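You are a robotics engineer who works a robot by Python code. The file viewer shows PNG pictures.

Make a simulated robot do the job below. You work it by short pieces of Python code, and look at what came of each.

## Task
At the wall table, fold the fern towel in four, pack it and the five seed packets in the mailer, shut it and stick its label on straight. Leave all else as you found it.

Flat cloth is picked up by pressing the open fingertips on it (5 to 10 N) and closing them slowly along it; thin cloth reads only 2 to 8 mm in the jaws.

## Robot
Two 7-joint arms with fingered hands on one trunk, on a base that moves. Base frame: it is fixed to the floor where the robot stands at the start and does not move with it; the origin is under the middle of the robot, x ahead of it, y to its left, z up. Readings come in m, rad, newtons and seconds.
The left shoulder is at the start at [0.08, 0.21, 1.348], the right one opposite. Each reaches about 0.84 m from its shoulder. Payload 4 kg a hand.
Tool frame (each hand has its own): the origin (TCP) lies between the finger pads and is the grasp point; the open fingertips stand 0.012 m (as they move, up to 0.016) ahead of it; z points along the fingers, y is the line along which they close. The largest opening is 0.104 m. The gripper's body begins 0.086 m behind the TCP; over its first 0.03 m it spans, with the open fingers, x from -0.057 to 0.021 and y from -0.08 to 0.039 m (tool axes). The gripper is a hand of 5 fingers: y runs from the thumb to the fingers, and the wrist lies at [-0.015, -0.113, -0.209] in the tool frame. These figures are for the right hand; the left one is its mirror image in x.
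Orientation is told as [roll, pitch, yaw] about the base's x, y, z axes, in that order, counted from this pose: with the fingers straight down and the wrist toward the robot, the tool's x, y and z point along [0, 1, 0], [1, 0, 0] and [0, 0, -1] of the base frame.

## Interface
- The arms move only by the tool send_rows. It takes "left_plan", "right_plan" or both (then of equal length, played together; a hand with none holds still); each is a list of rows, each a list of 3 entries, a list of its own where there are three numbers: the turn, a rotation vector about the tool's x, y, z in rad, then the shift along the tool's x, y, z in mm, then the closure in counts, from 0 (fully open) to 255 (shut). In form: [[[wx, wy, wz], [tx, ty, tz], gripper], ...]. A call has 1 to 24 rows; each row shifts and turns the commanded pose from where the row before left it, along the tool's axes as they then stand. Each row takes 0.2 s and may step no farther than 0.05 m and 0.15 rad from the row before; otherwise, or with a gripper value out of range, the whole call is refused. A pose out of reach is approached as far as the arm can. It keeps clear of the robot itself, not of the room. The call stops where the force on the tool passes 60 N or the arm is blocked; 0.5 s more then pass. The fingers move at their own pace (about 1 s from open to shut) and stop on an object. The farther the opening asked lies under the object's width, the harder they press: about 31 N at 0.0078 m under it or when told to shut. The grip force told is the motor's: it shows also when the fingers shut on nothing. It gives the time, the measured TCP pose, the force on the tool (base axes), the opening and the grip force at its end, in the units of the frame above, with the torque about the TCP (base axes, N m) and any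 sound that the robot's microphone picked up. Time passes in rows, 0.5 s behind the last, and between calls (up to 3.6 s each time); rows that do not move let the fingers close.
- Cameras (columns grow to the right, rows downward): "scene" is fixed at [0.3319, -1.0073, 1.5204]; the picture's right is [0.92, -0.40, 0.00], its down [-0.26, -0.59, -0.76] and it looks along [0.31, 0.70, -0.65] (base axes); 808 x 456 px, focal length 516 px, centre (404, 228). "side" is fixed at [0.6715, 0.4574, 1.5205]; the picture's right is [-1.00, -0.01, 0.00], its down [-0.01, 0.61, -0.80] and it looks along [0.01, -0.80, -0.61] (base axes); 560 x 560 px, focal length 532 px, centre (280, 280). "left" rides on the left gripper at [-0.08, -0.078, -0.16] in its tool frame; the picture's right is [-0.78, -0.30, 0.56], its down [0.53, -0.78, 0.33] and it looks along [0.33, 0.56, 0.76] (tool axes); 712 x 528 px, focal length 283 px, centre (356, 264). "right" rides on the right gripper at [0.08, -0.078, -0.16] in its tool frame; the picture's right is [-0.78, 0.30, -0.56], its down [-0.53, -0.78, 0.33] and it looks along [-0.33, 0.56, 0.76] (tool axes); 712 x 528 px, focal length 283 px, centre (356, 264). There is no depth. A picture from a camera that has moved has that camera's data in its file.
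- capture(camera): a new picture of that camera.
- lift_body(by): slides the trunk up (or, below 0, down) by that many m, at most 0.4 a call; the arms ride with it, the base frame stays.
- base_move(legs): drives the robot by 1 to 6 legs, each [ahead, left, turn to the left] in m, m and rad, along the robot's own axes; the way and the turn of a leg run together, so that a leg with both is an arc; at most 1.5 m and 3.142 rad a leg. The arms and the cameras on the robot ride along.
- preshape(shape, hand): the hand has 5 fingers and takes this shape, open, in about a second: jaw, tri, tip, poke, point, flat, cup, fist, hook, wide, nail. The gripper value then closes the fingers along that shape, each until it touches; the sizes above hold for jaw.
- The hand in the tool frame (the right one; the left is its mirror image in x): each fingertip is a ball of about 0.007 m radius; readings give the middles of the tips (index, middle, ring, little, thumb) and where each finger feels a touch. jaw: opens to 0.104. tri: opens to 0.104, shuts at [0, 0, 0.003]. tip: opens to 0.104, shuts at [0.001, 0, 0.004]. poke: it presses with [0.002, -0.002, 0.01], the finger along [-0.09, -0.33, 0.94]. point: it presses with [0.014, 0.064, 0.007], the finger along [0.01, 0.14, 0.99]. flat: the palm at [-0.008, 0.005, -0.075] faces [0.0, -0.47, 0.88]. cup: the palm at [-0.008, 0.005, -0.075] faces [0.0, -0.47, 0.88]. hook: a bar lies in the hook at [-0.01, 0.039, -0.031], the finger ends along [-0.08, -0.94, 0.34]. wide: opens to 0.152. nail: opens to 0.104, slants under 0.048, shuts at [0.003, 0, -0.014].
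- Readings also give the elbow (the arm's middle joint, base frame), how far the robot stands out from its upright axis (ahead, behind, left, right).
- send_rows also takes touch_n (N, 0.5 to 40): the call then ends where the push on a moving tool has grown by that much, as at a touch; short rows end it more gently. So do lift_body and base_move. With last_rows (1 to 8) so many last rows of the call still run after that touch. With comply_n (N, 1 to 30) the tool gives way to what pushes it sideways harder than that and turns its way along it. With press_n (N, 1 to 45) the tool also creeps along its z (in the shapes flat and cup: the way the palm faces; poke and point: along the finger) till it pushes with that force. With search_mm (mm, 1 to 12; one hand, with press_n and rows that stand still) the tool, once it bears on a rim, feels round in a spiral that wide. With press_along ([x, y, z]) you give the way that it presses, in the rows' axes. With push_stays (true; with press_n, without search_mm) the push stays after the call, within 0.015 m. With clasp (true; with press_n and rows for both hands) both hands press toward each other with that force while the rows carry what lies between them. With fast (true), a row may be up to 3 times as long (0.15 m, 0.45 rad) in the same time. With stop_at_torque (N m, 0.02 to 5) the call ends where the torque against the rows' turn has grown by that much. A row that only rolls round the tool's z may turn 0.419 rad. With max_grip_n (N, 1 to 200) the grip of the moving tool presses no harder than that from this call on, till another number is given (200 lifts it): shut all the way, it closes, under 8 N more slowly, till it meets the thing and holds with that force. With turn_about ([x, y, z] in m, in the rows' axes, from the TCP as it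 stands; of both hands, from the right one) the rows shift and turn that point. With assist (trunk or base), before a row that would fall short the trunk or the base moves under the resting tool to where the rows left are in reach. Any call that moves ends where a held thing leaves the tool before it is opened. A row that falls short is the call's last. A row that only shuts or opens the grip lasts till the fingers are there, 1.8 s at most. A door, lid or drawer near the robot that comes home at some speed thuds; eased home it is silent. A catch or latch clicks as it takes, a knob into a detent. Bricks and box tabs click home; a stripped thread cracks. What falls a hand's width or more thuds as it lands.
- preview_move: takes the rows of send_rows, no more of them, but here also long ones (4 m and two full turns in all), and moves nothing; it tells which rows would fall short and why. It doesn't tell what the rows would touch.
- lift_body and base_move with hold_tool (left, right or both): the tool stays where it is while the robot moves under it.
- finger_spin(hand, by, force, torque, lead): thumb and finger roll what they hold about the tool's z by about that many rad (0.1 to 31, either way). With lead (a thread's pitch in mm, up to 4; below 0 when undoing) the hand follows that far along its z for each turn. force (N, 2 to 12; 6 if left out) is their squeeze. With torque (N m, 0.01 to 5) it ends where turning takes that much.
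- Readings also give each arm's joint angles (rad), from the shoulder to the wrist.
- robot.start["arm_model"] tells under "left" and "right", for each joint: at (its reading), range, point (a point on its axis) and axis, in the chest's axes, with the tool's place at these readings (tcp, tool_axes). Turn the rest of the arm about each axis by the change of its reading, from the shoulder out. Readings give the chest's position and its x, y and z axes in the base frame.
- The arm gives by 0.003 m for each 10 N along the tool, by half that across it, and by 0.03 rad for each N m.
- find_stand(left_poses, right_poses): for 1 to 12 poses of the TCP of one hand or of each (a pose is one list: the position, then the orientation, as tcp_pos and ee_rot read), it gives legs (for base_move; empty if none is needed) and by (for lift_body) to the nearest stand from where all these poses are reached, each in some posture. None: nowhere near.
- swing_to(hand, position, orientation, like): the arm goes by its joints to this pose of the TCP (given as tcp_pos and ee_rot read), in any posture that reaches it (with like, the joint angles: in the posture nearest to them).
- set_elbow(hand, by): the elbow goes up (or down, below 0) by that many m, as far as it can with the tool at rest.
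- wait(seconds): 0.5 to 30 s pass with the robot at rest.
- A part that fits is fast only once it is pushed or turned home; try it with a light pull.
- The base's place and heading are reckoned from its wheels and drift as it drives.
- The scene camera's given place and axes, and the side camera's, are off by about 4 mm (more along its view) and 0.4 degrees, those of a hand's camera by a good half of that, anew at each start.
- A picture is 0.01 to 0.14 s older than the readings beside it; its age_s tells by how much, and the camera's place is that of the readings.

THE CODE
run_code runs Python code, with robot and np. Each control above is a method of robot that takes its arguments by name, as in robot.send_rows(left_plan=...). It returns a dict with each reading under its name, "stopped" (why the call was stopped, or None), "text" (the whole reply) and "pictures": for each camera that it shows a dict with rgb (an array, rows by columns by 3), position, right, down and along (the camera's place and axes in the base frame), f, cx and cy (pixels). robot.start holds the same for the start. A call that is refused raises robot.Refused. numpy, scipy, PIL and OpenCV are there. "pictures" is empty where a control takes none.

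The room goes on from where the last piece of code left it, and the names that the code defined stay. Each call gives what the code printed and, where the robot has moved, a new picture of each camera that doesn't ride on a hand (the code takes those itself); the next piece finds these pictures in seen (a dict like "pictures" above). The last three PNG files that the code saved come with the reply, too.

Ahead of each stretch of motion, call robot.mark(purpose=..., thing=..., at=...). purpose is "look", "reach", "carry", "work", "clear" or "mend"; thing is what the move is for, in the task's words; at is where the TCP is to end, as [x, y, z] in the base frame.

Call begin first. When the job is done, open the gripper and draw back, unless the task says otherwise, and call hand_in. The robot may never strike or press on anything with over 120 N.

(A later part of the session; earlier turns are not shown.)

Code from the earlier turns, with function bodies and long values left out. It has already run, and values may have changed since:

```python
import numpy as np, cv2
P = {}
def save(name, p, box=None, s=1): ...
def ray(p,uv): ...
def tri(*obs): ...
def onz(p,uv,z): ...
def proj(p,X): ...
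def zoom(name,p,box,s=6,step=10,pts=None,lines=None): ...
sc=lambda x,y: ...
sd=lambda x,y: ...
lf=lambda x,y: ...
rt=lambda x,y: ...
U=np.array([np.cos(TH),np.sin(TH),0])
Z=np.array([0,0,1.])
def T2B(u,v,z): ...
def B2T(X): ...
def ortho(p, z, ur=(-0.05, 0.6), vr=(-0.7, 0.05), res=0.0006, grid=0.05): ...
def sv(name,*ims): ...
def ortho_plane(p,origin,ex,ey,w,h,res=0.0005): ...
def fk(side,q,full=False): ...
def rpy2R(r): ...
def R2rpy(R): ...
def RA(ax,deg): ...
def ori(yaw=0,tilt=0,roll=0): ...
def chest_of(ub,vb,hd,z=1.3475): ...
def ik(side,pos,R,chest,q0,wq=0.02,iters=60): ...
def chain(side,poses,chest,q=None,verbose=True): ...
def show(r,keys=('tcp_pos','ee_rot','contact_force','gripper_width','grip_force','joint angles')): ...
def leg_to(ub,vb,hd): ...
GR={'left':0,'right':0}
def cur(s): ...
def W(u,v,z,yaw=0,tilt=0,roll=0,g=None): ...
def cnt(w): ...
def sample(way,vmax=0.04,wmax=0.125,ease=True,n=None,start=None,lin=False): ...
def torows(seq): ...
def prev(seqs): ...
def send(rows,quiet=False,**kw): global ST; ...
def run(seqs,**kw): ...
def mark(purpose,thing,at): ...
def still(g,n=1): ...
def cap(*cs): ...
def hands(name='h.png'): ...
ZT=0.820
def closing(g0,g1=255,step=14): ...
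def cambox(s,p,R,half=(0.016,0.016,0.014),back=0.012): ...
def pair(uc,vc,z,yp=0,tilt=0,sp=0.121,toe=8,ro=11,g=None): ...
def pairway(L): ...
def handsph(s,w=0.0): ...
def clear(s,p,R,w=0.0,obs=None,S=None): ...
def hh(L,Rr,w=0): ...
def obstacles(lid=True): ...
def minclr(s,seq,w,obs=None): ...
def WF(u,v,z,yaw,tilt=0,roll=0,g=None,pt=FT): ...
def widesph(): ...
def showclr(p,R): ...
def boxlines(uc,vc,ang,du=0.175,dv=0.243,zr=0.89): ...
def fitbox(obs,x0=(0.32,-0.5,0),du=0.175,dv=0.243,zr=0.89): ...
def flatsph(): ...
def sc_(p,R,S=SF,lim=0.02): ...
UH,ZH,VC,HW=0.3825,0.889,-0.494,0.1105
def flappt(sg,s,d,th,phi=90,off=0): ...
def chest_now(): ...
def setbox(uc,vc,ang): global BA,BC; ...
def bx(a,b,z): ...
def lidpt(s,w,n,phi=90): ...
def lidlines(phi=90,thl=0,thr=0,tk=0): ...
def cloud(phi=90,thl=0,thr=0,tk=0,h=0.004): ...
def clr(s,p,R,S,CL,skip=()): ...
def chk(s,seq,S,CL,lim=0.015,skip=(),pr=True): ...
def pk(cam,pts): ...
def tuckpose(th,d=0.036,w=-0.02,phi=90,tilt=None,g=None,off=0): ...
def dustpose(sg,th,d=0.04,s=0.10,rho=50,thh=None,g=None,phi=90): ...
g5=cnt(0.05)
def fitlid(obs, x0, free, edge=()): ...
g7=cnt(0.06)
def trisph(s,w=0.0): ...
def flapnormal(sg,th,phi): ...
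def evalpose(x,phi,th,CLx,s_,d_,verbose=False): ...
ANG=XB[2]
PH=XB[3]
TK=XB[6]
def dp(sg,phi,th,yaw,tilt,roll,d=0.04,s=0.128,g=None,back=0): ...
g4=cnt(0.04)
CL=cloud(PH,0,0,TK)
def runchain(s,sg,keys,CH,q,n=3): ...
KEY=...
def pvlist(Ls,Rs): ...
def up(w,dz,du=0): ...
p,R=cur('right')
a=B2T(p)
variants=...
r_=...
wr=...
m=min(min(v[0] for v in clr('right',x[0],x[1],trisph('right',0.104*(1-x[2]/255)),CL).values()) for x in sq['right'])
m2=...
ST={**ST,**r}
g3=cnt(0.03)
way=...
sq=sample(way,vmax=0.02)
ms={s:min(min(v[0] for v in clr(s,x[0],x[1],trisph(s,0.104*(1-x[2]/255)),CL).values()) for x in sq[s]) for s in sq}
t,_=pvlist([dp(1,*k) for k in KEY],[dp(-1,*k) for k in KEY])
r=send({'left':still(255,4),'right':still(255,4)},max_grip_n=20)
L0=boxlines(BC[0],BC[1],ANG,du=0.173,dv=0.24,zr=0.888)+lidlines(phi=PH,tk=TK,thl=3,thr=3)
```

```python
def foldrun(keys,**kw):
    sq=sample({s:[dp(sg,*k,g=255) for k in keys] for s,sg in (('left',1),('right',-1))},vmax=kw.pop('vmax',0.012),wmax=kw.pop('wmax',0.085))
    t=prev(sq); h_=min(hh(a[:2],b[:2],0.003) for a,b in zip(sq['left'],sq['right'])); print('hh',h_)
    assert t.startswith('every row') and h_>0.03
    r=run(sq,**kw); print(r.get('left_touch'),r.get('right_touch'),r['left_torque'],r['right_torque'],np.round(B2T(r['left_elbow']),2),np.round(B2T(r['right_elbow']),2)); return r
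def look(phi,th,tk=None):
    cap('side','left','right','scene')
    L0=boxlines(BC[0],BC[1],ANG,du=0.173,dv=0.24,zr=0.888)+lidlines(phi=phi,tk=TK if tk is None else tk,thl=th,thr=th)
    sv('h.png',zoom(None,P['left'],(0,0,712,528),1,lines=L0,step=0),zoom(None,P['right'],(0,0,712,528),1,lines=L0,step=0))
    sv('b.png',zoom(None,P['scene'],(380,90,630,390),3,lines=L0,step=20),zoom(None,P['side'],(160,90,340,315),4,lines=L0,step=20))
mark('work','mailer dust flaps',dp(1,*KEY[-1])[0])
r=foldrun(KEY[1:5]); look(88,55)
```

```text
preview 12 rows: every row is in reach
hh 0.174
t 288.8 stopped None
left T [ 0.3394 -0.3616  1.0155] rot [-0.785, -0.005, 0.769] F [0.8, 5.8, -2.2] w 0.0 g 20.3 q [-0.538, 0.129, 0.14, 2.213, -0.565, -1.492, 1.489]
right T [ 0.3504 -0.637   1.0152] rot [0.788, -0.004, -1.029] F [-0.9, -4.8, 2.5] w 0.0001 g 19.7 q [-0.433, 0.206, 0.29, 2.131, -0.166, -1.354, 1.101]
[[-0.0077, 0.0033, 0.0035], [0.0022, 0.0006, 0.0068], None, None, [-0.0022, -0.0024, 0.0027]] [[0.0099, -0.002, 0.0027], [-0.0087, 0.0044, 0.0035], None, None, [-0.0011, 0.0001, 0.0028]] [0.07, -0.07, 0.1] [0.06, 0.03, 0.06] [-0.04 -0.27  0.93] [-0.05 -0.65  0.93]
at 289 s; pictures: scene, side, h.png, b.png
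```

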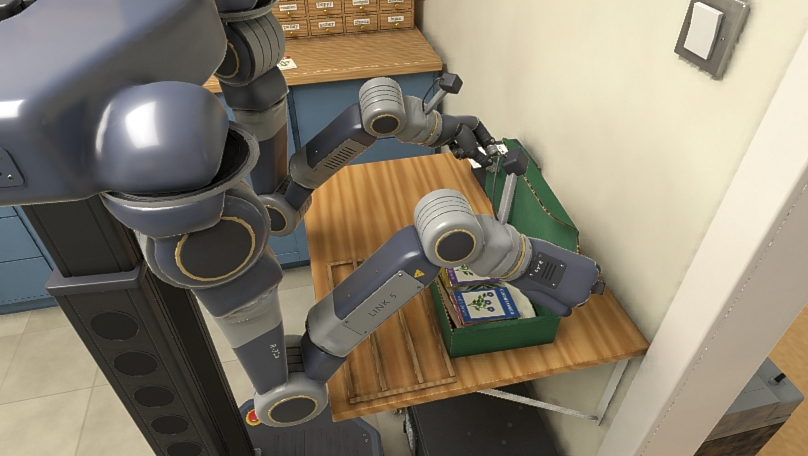

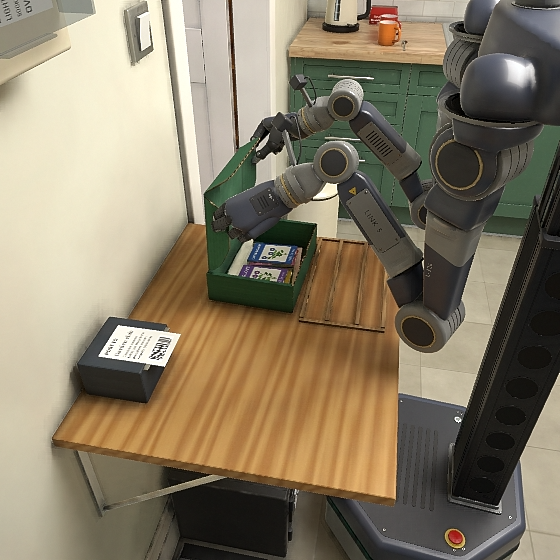

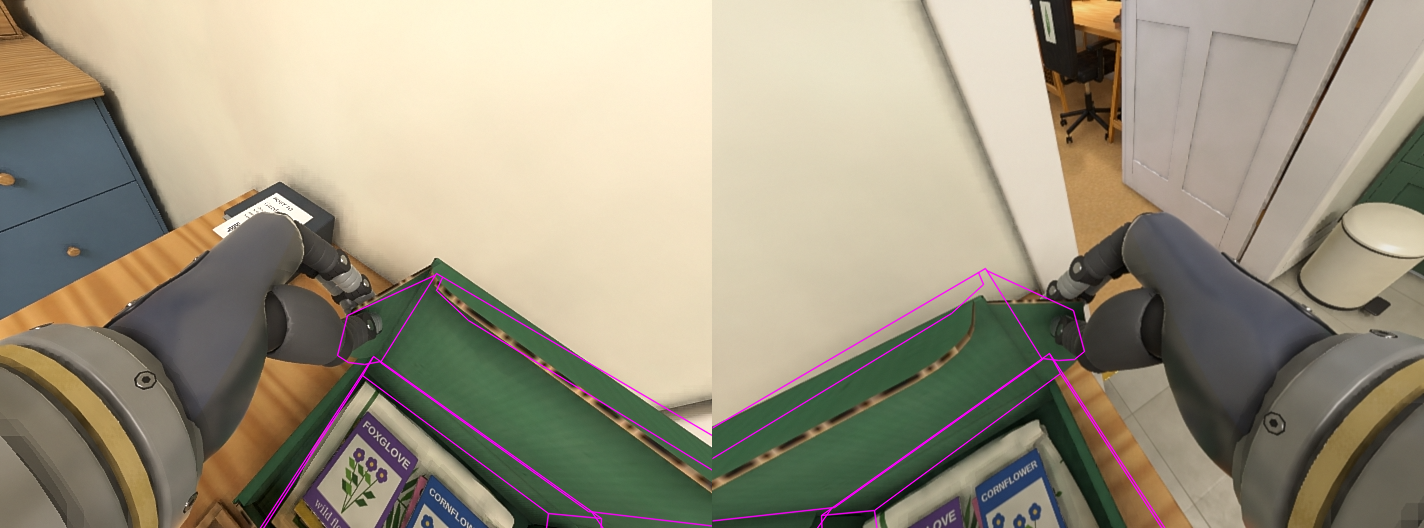

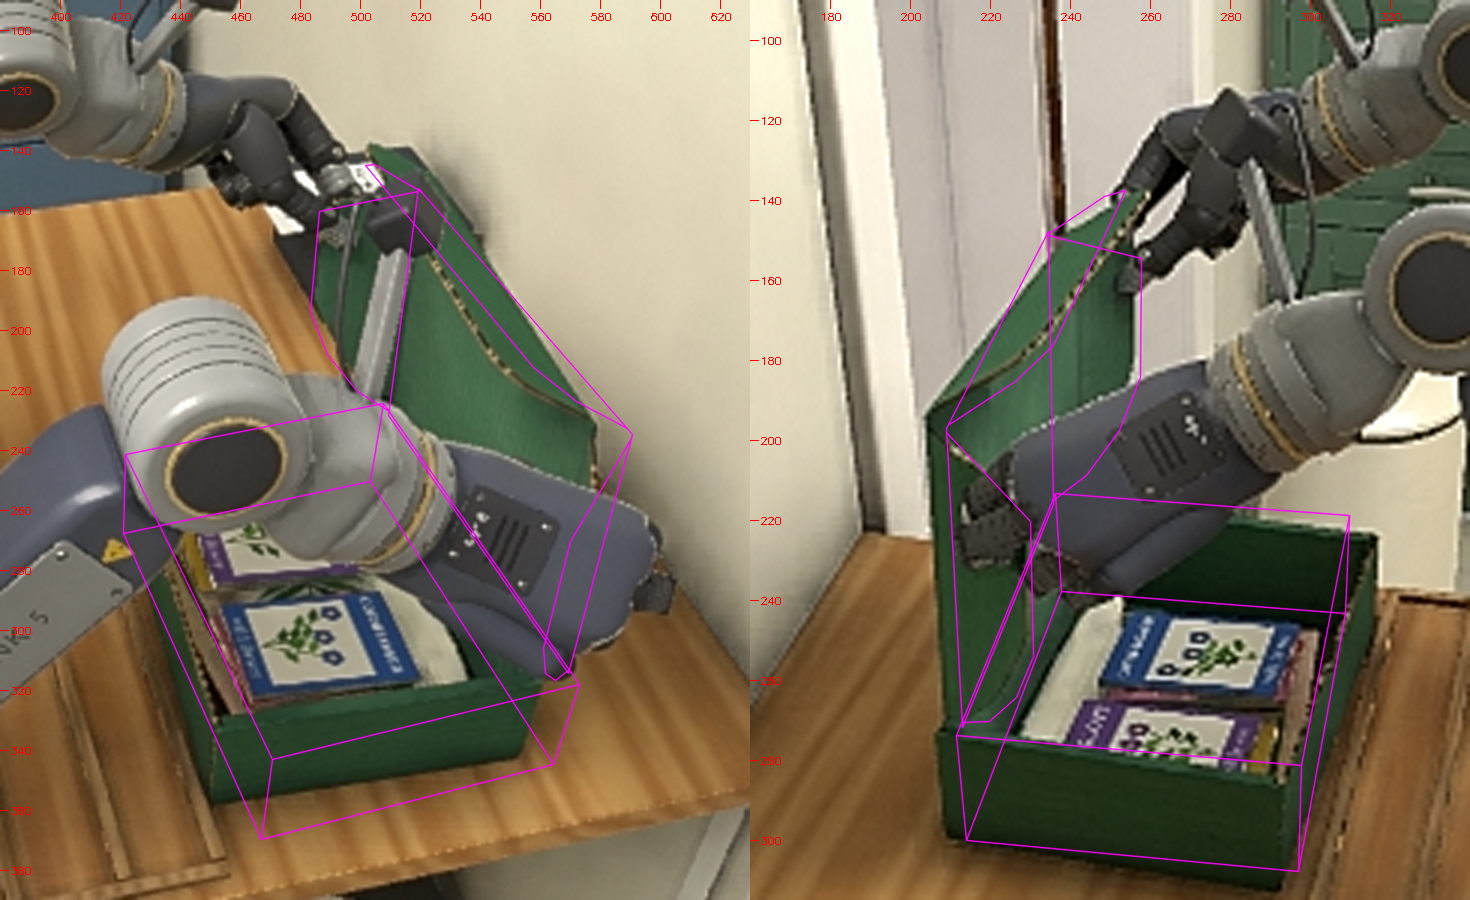

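```python
sv('a.png',zoom(None,P['side'],(195,130,330,325),6,step=10),zoom(None,P['scene'],(420,130,615,325+50),1170/245,step=10)[:1170])
sv('b.png',zoom(None,P['left'],(220,240,712,528),3,step=20))
sv('c.png',zoom(None,P['right'],(0,260,440,528),3,step=20))
```

```text
at 289 s; pictures: a.png, b.png, c.png
```

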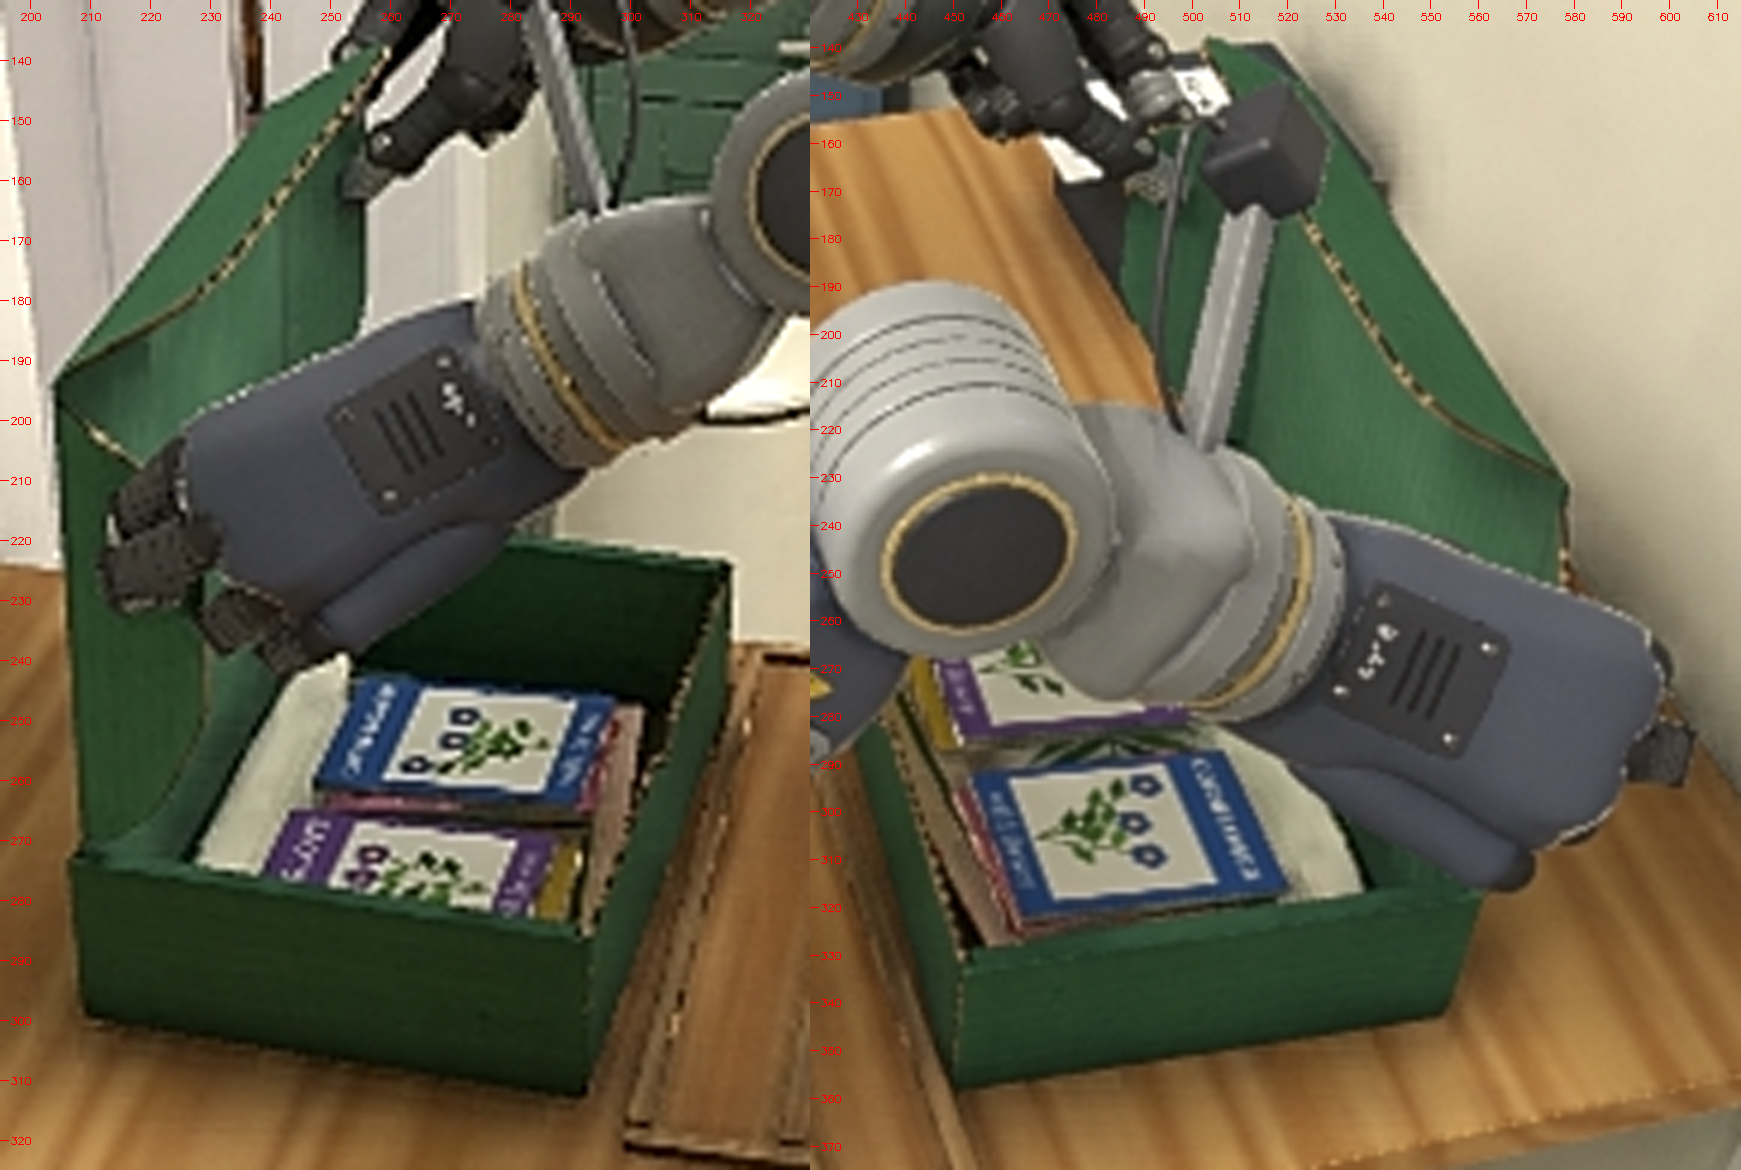

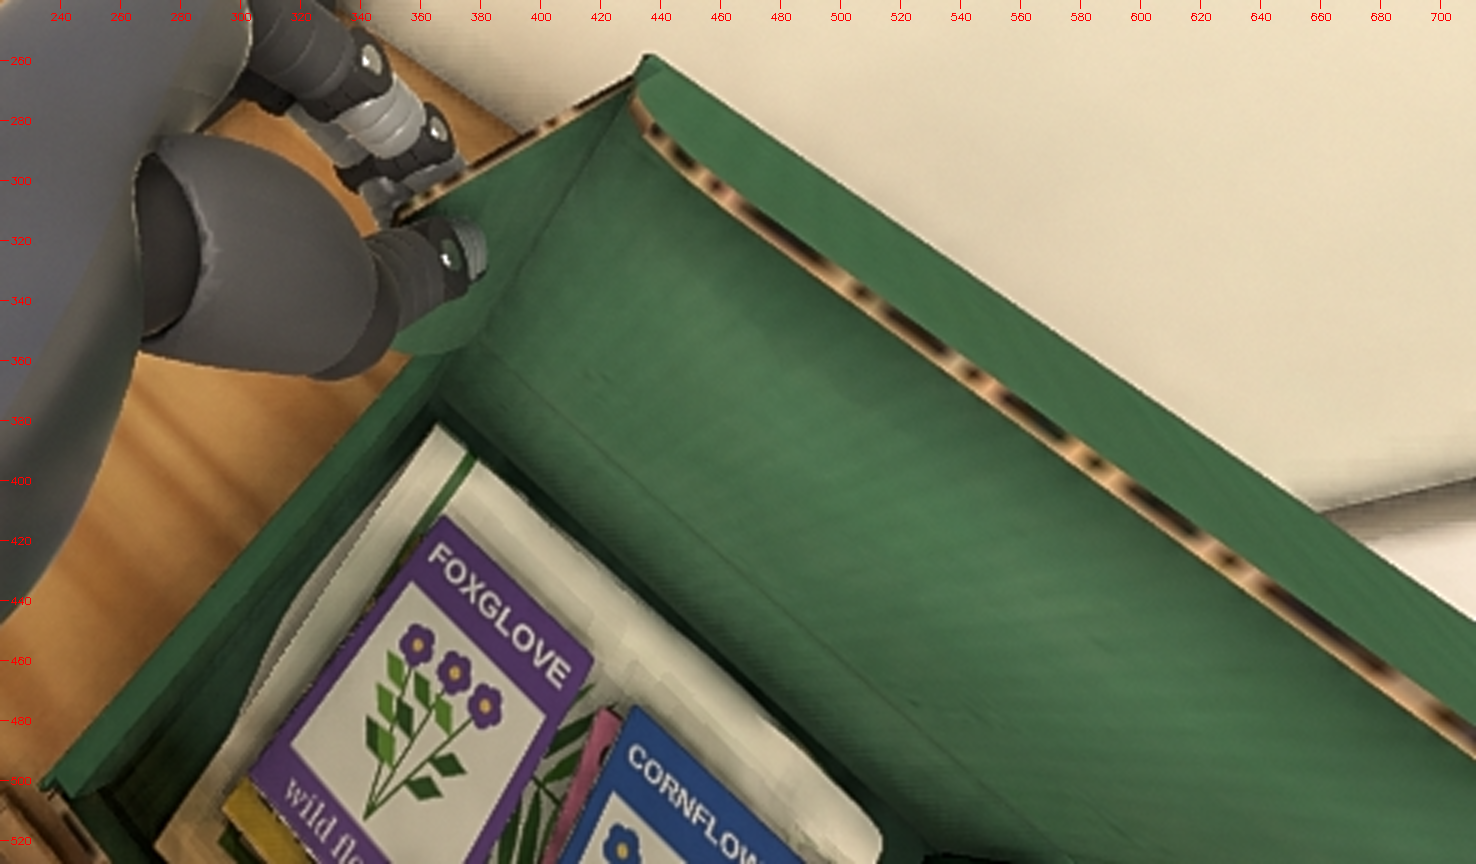

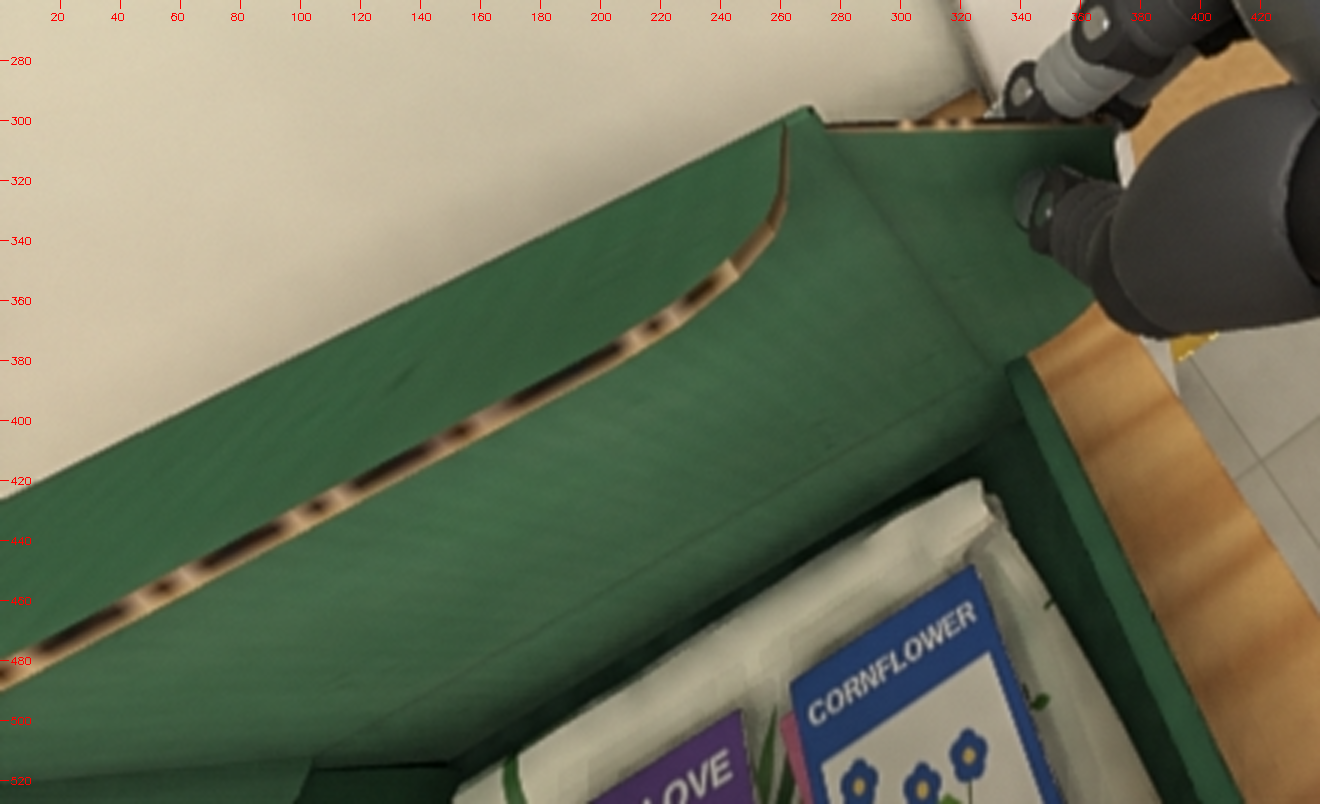

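```python
ob=[('right',('lid',0.169,-HW),(269.5,296)),('right',('dr',0.144,0.055),(371,302)),('right',('lid',0,-HW),(333,379)),
    ('left',('lid',0.169,HW),(436,259)),('left',('dl',0.144,0.055),(351,311)),('left',('lid',0,HW),(378,351)),('left',('box',-0.0865,0.12,0.888),(233,501)),
    ('scene',('lid',0.169,-HW),(578.5,232)),('scene',('box',-0.0865,-0.12,ZT),(450.5,358)),('scene',('box',0.0865,-0.12,ZT),(553.5,342)),('scene',('box',-0.0865,-0.12,0.888),(452,331)),
    ('side',('box',-0.0865,0.12,ZT),(292.5,312.5)),('side',('box',0.0865,0.12,ZT),(209,299.5)),('side',('box',-0.0865,0.12,0.888),(293,286)),('side',('box',-0.0865,-0.12,0.888),(317,223.5)),('side',('lid',0.169,HW),(204.5,194))]
XB=fitlid(ob,[0.295,-0.485,-4,88,75,25,51.6],[0,1,2,3,4,5])
for s,sg in (('left',1),('right',-1)):
    p,R=cur(s); c=B2T(p+R@np.array([0,0,0.003])); cr=lidpt(0.128,sg*HW,0,XB[3]); print(s,c,'rel crease',np.round(BA.T@(c-cr),4))
```

```text
[ 0.2912 -0.4837 -3.7125 88.7508 70.4368 23.2978 51.6   ] [ 1.6 -2.6 -0.1  0.   0.  -1.2 -4.4 -0.3  1.  -0.6  0.1  2.6  2.5  0.6 -1.7  1.3 -0.9  0.2 -2.5  1.7  0.1  0.6 -1.5  3.3  0.6  2.1 -1.5  3.  -0.1
  2.1 -1.3  4.5]
left [ 0.3412 -0.3628  1.0134] rel crease [-0.0412  0.0134 -0.0006]
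right [ 0.352  -0.6356  1.0131] rel crease [-0.0128 -0.0372 -0.0009]
at 289 s; pictures: none, as the robot has not moved
```

```python
DL,DR=0.043,0.0393
def both(box,phi,thl,thr,ol,or_):
    global ANG
    setbox(*box); ANG=box[2]
    return dp(1,phi,thl,*ol,d=DL,g=255),dp(-1,phi,thr,*or_,d=DR,g=255)
def foldrun2(keys,**kw):
    ws=[both(*k) for k in keys]
    sq=sample({'left':[w[0] for w in ws],'right':[w[1] for w in ws]},vmax=kw.pop('vmax',0.010),wmax=kw.pop('wmax',0.08))
    t=prev(sq); h_=min(hh(a[:2],b[:2],0.003) for a,b in zip(sq['left'],sq['right'])); print('hh',h_)
    assert t.startswith('every row') and h_>0.03
    r=run(sq,**kw); print(r.get('left_touch'),r.get('right_touch'),r['left_torque'],r['right_torque'],np.round(B2T(r['left_elbow']),2),np.round(B2T(r['right_elbow']),2)); return r
r=foldrun2([((0.294,-0.485,-3),88,74,36,(54,0,-45),(60,0,-45)),((0.298,-0.488,-1),87,80,62,(50,0,-45),(66,0,-45)),((0.300,-0.49,0),84,90,88,(51,0,-46),(64,0,-46))])
look(84,89)
```

```text
preview 9 rows: every row is in reach
hh 0.097
t 291.3 stopped None
left T [ 0.3276 -0.3745  1.0115] rot [-0.803, 0.002, 0.723] F [1.0, 8.0, 1.3] w 0.0 g 20.0 q [-0.559, 0.077, 0.119, 2.241, -0.552, -1.464, 1.515]
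right T [ 0.3323 -0.606   1.0116] rot [0.793, -0.001, -1.307] F [-1.9, -7.6, 1.7] w 0.0001 g 20.3 q [-0.651, 0.202, 0.145, 2.105, -0.653, -1.499, 1.58]
[[-0.0076, 0.0038, 0.0061], [0.0044, 0.0014, 0.0106], None, None, [-0.0022, -0.0043, -0.0022]] [[0.0071, 0.0047, 0.007], [-0.0043, 0.001, 0.0096], None, None, [0.0036, -0.0041, -0.0026]] [0.14, -0.09, 0.28] [-0.28, 0.03, -0.24] [-0.05 -0.26  0.93] [-0.06 -0.65  0.93]
at 291 s; pictures: scene, side, h.png, b.png
```

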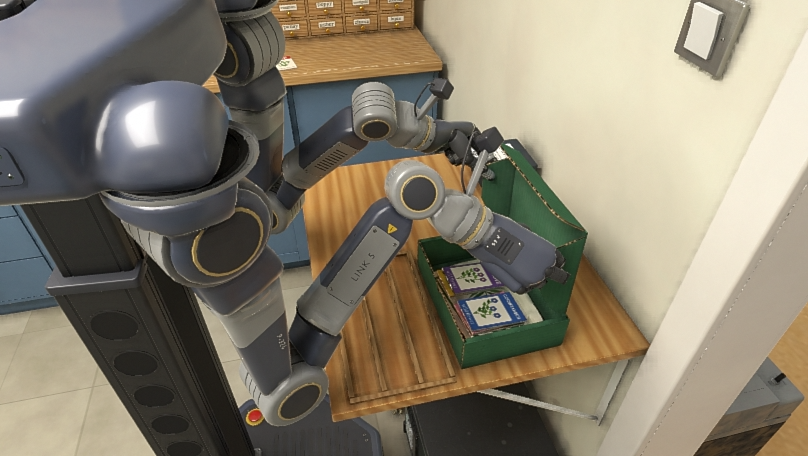

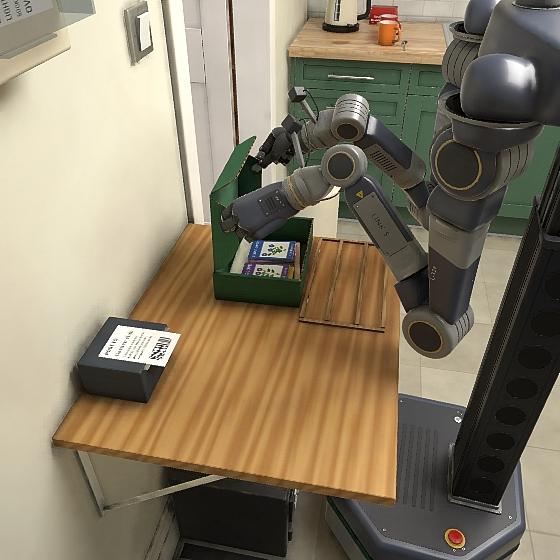

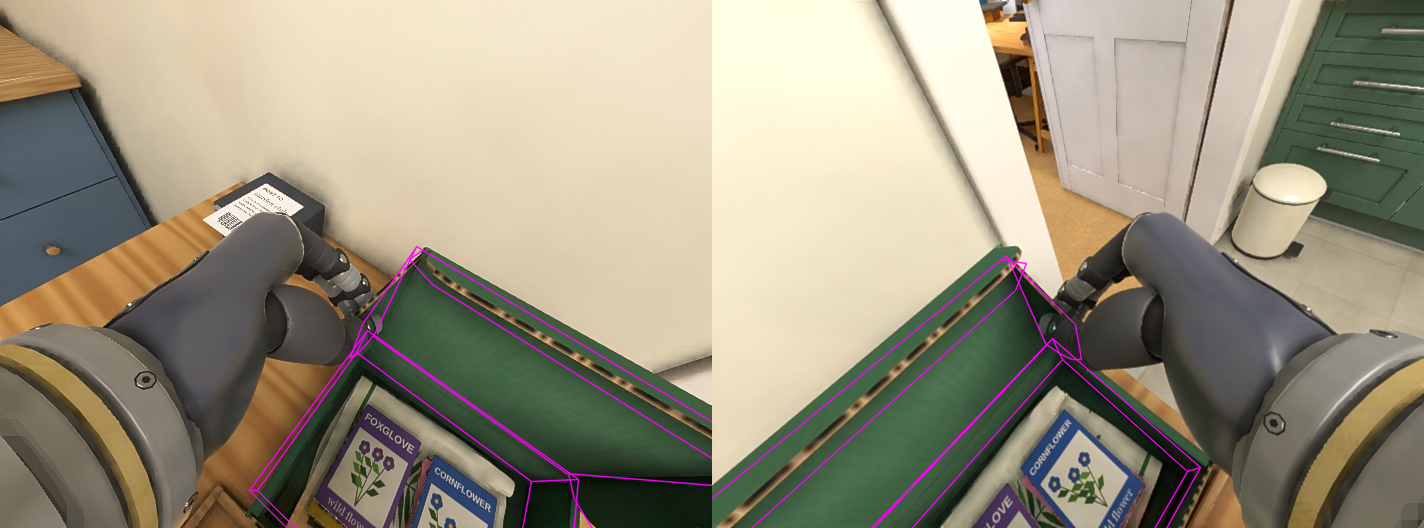

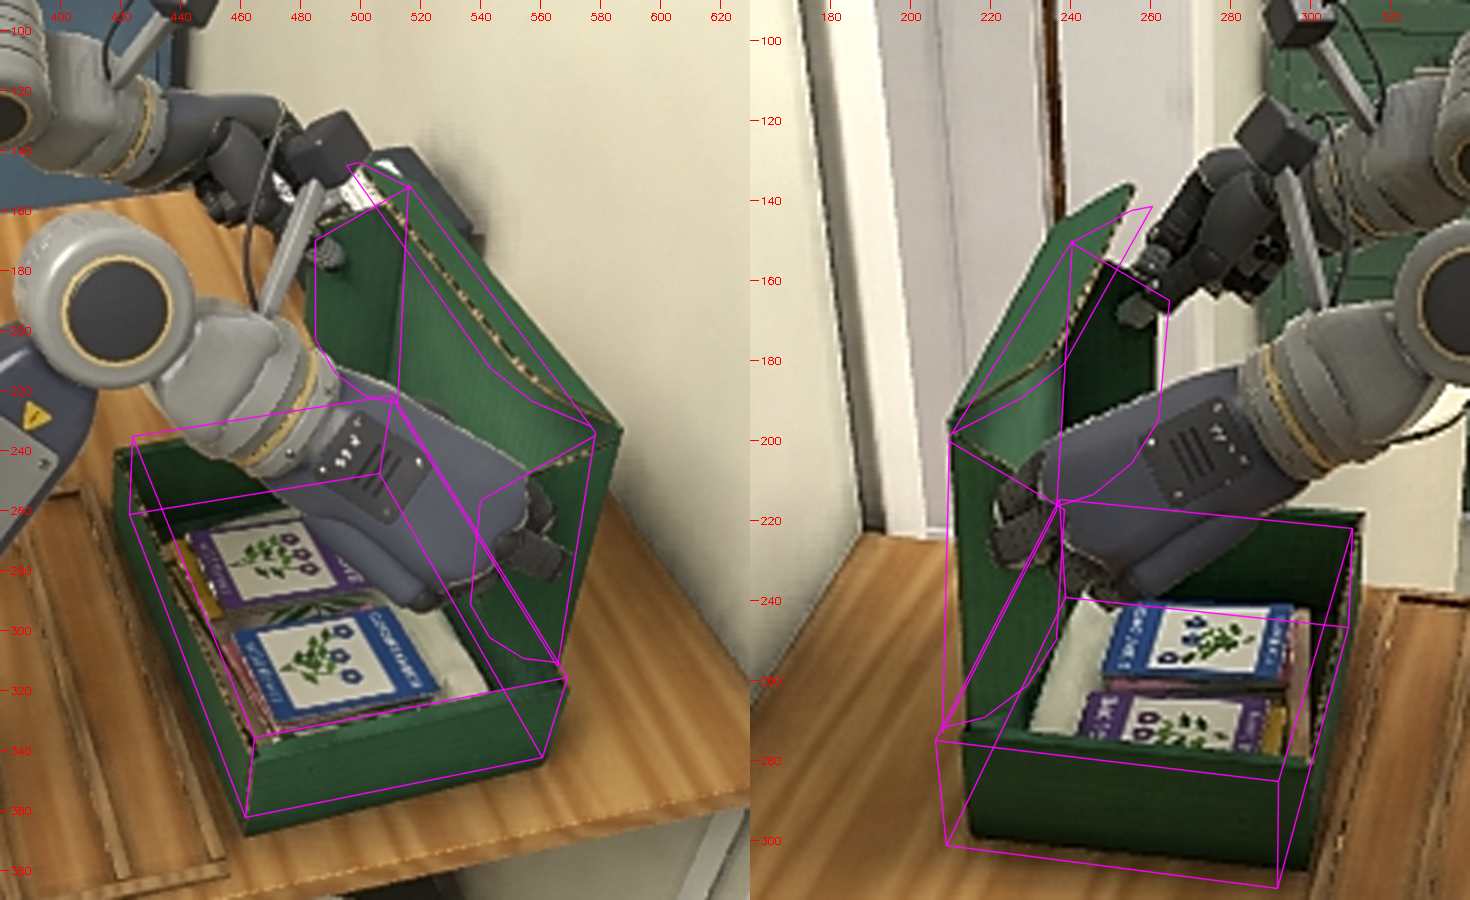

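```python
sv('a.png',zoom(None,P['side'],(195,130,330,325),6,step=10),zoom(None,P['scene'],(410,130,605,325+50),1170/245,step=10)[:1170])
sv('b.png',zoom(None,P['left'],(220,230,612,528),4,step=20))
sv('c.png',zoom(None,P['right'],(140,230,532,528),4,step=20))
```

```text
at 291 s; pictures: a.png, b.png, c.png
```

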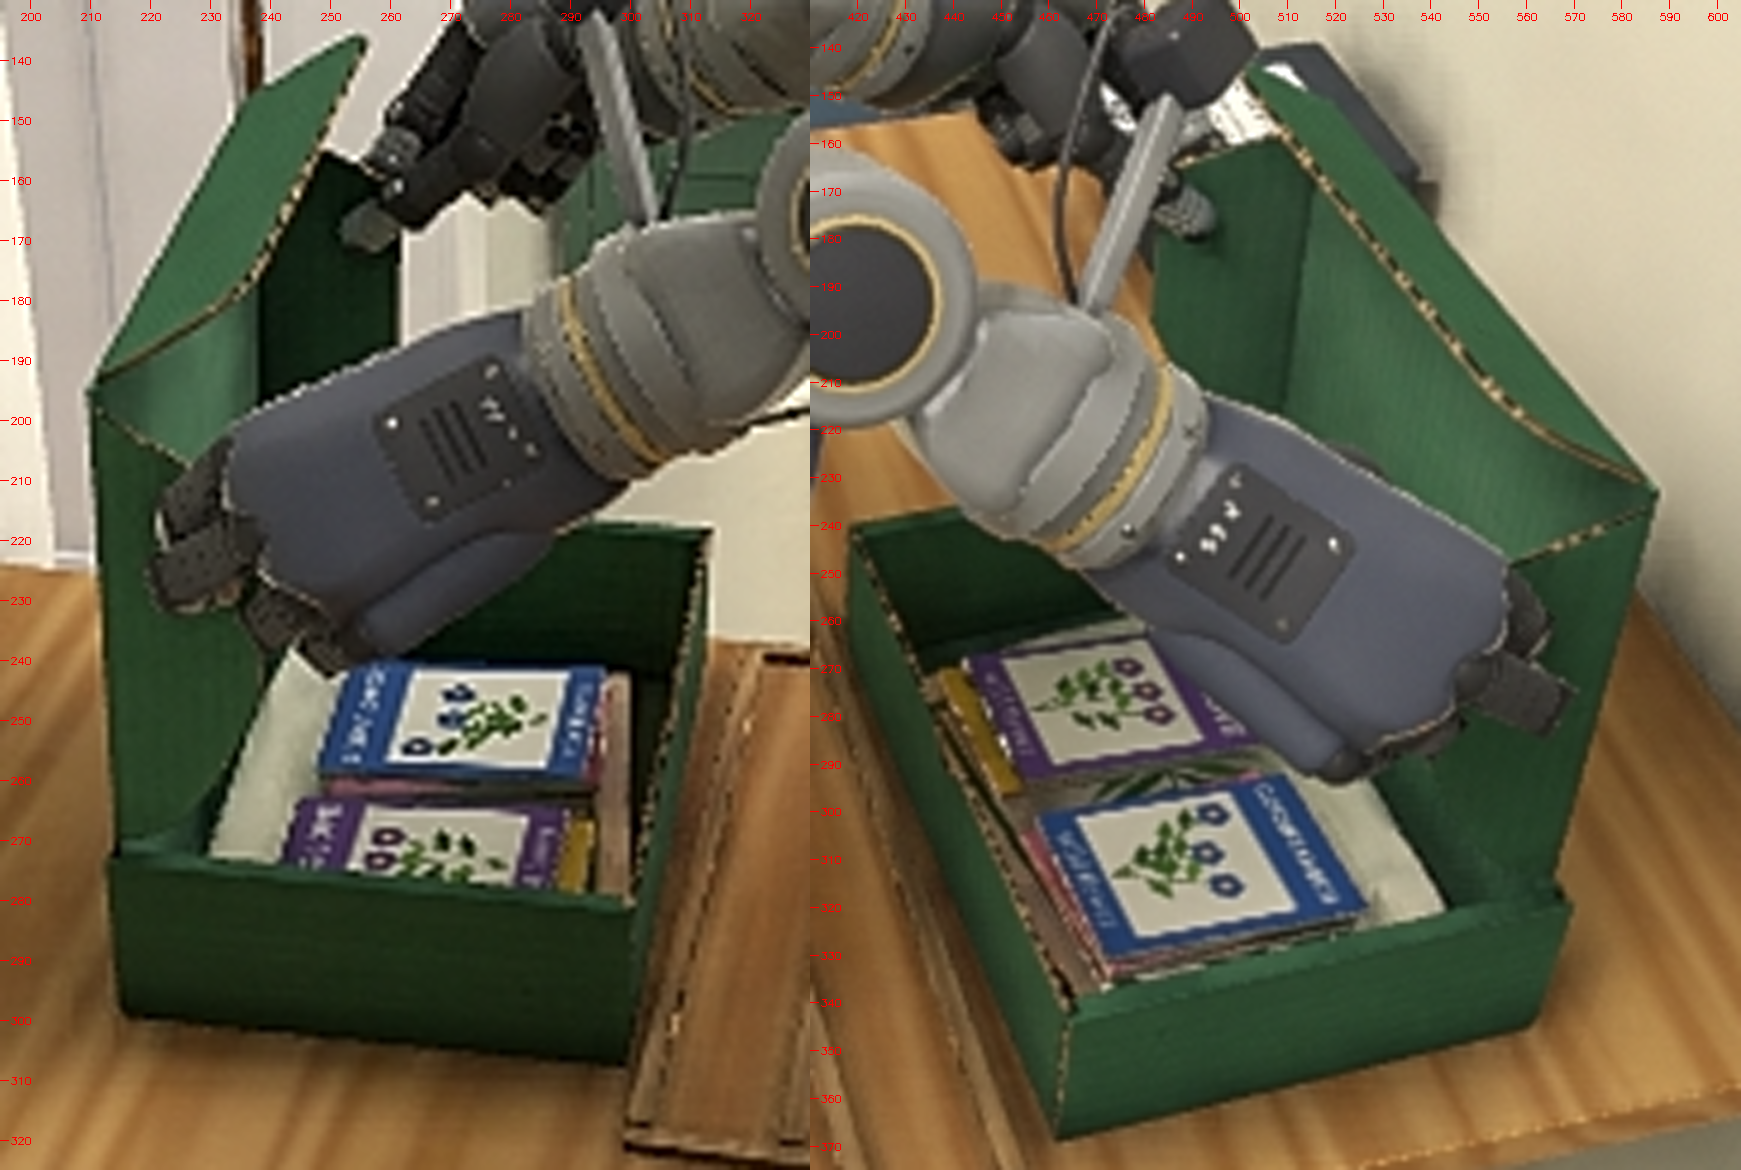

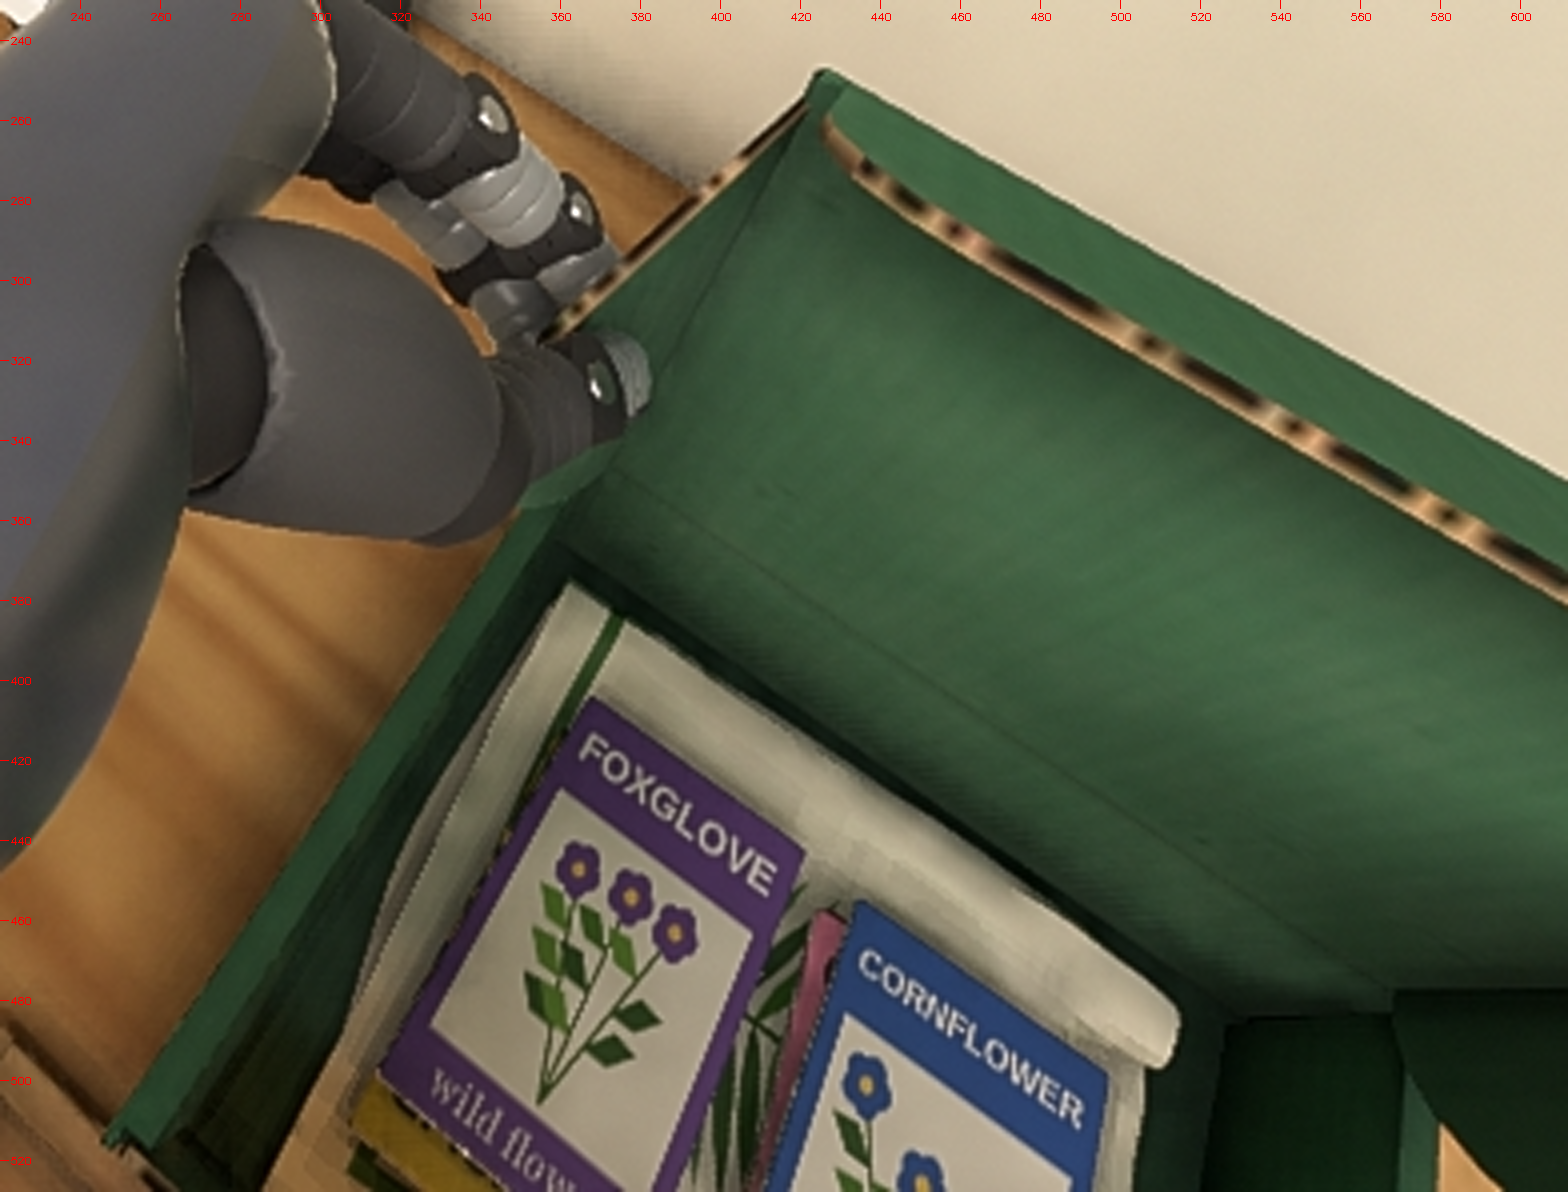

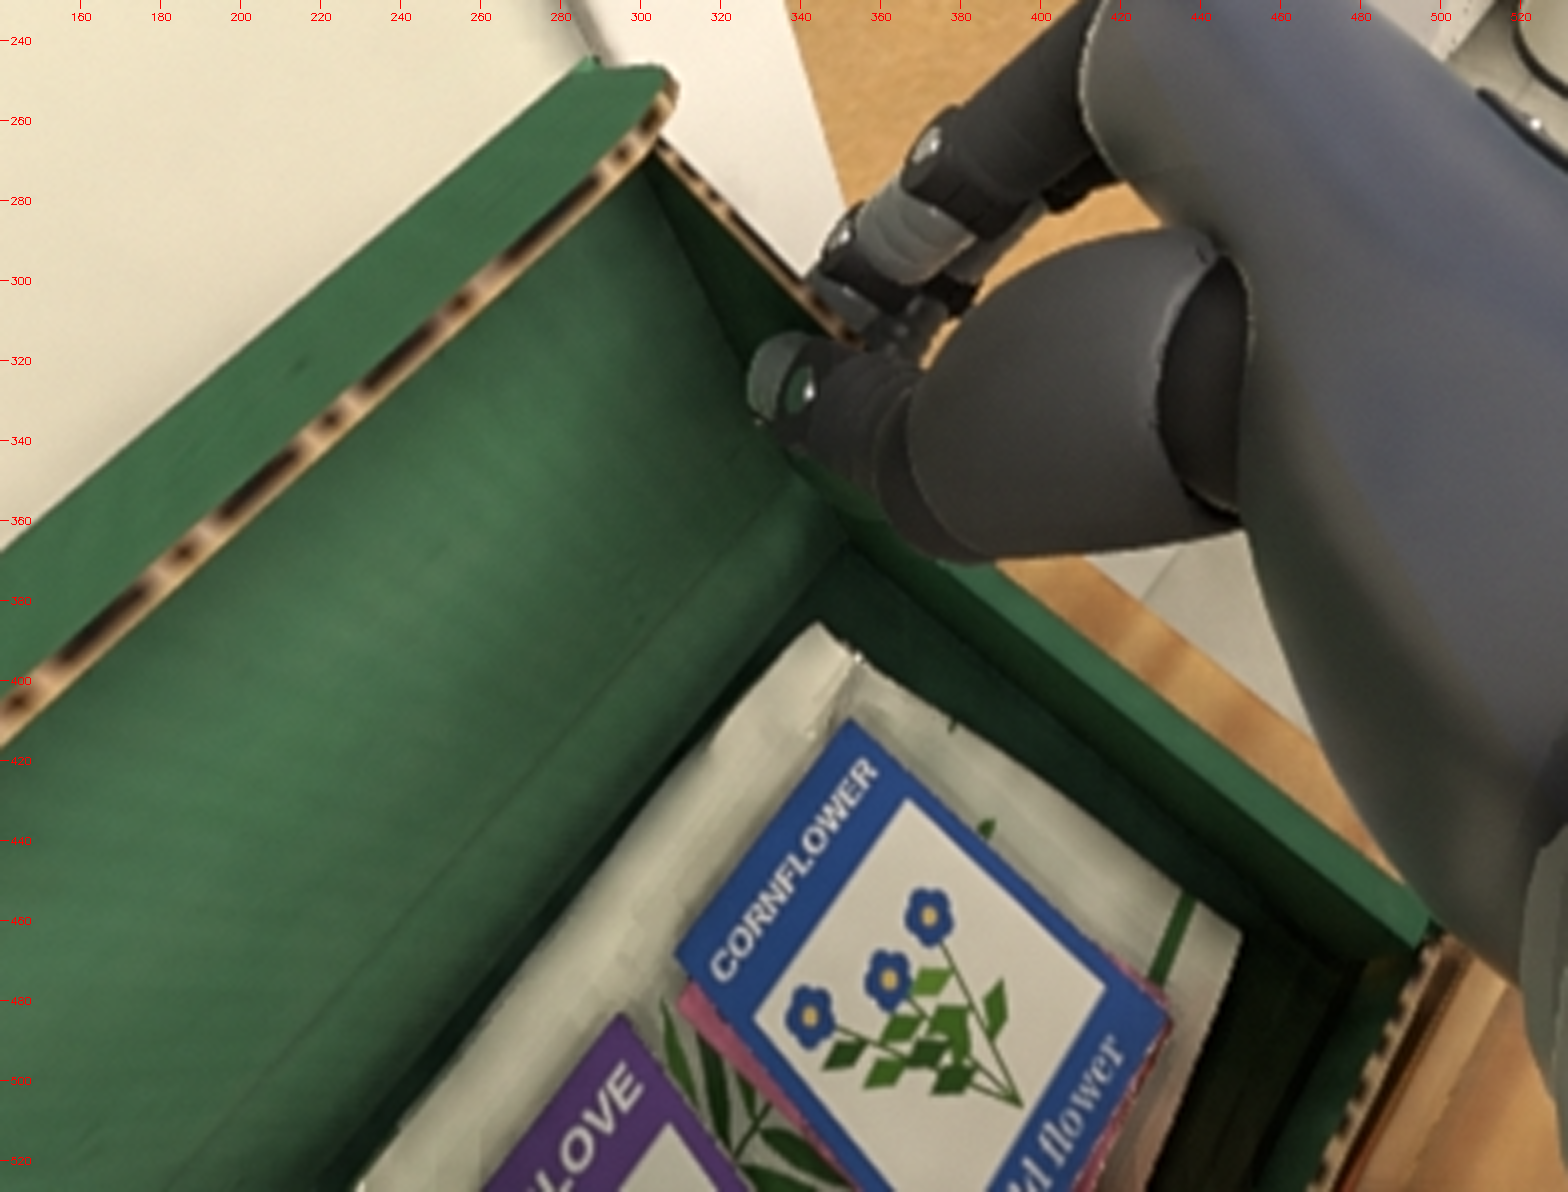

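```python
ob=[('right',('lid',0.169,-HW),(287,245.5)),('right',('dr',0.144,0.055),(355,317)),('right',('box',-0.0865,-0.12,0.888),(501,464)),
    ('left',('lid',0.169,HW),(426,248)),('left',('dl',0.144,0.055),(355.5,316)),('left',('lid',0,HW),(371,346)),('left',('lid',0,-HW),(568,478)),('left',('box',-0.0865,0.12,0.888),(246,516)),
    ('scene',('lid',0.169,-HW),(587,233)),('scene',('box',-0.0865,-0.12,ZT),(461.5,369)),('scene',('box',0.0865,-0.12,ZT),(561,345)),('scene',('box',-0.0865,-0.12,0.888),(464,343)),('scene',('box',-0.0865,0.12,0.888),(418,240)),
    ('side',('box',-0.0865,0.12,ZT),(299.5,307.5)),('side',('box',0.0865,0.12,ZT),(215,299.5)),('side',('box',-0.0865,0.12,0.888),(300.5,281)),('side',('box',-0.0865,-0.12,0.888),(313.5,218.5)),('side',('lid',0.169,HW),(210,195))]
XB=fitlid(ob,[0.293,-0.497,2,88,80,95,51.6],[0,1,2,3,4,5])
for s,sg in (('left',1),('right',-1)):
    p,R=cur(s); c=B2T(p+R@np.array([0,0,0.003])); cr=lidpt(0.128,sg*HW,0,XB[3]); print(s,c,'rel crease',np.round(BA.T@(c-cr),4))
```

```text
[ 0.2915 -0.4966  1.8694 88.5653 77.4034 95.8928 51.6   ] [ 3.1 -1.3 -1.5 -1.6 -1.4 -3.3 -3.4 -0.8  0.7 -0.7 -0.7 -0.4  1.3  3.  -1.1  0.5 -1.3  1.5 -0.7 -1.2 -2.  -0.4 -0.  -1.8  0.9 -0.5 -1.   2.2  0.4
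  1.4 -1.3  2.1 -0.4  1.7 -0.2  2.8]
left [ 0.3293 -0.3759  1.0094] rel crease [-0.0411  0.009  -0.0045]
right [ 0.3343 -0.605   1.0095] rel crease [-0.0436  0.0008 -0.0045]
at 291 s; pictures: none, as the robot has not moved
```

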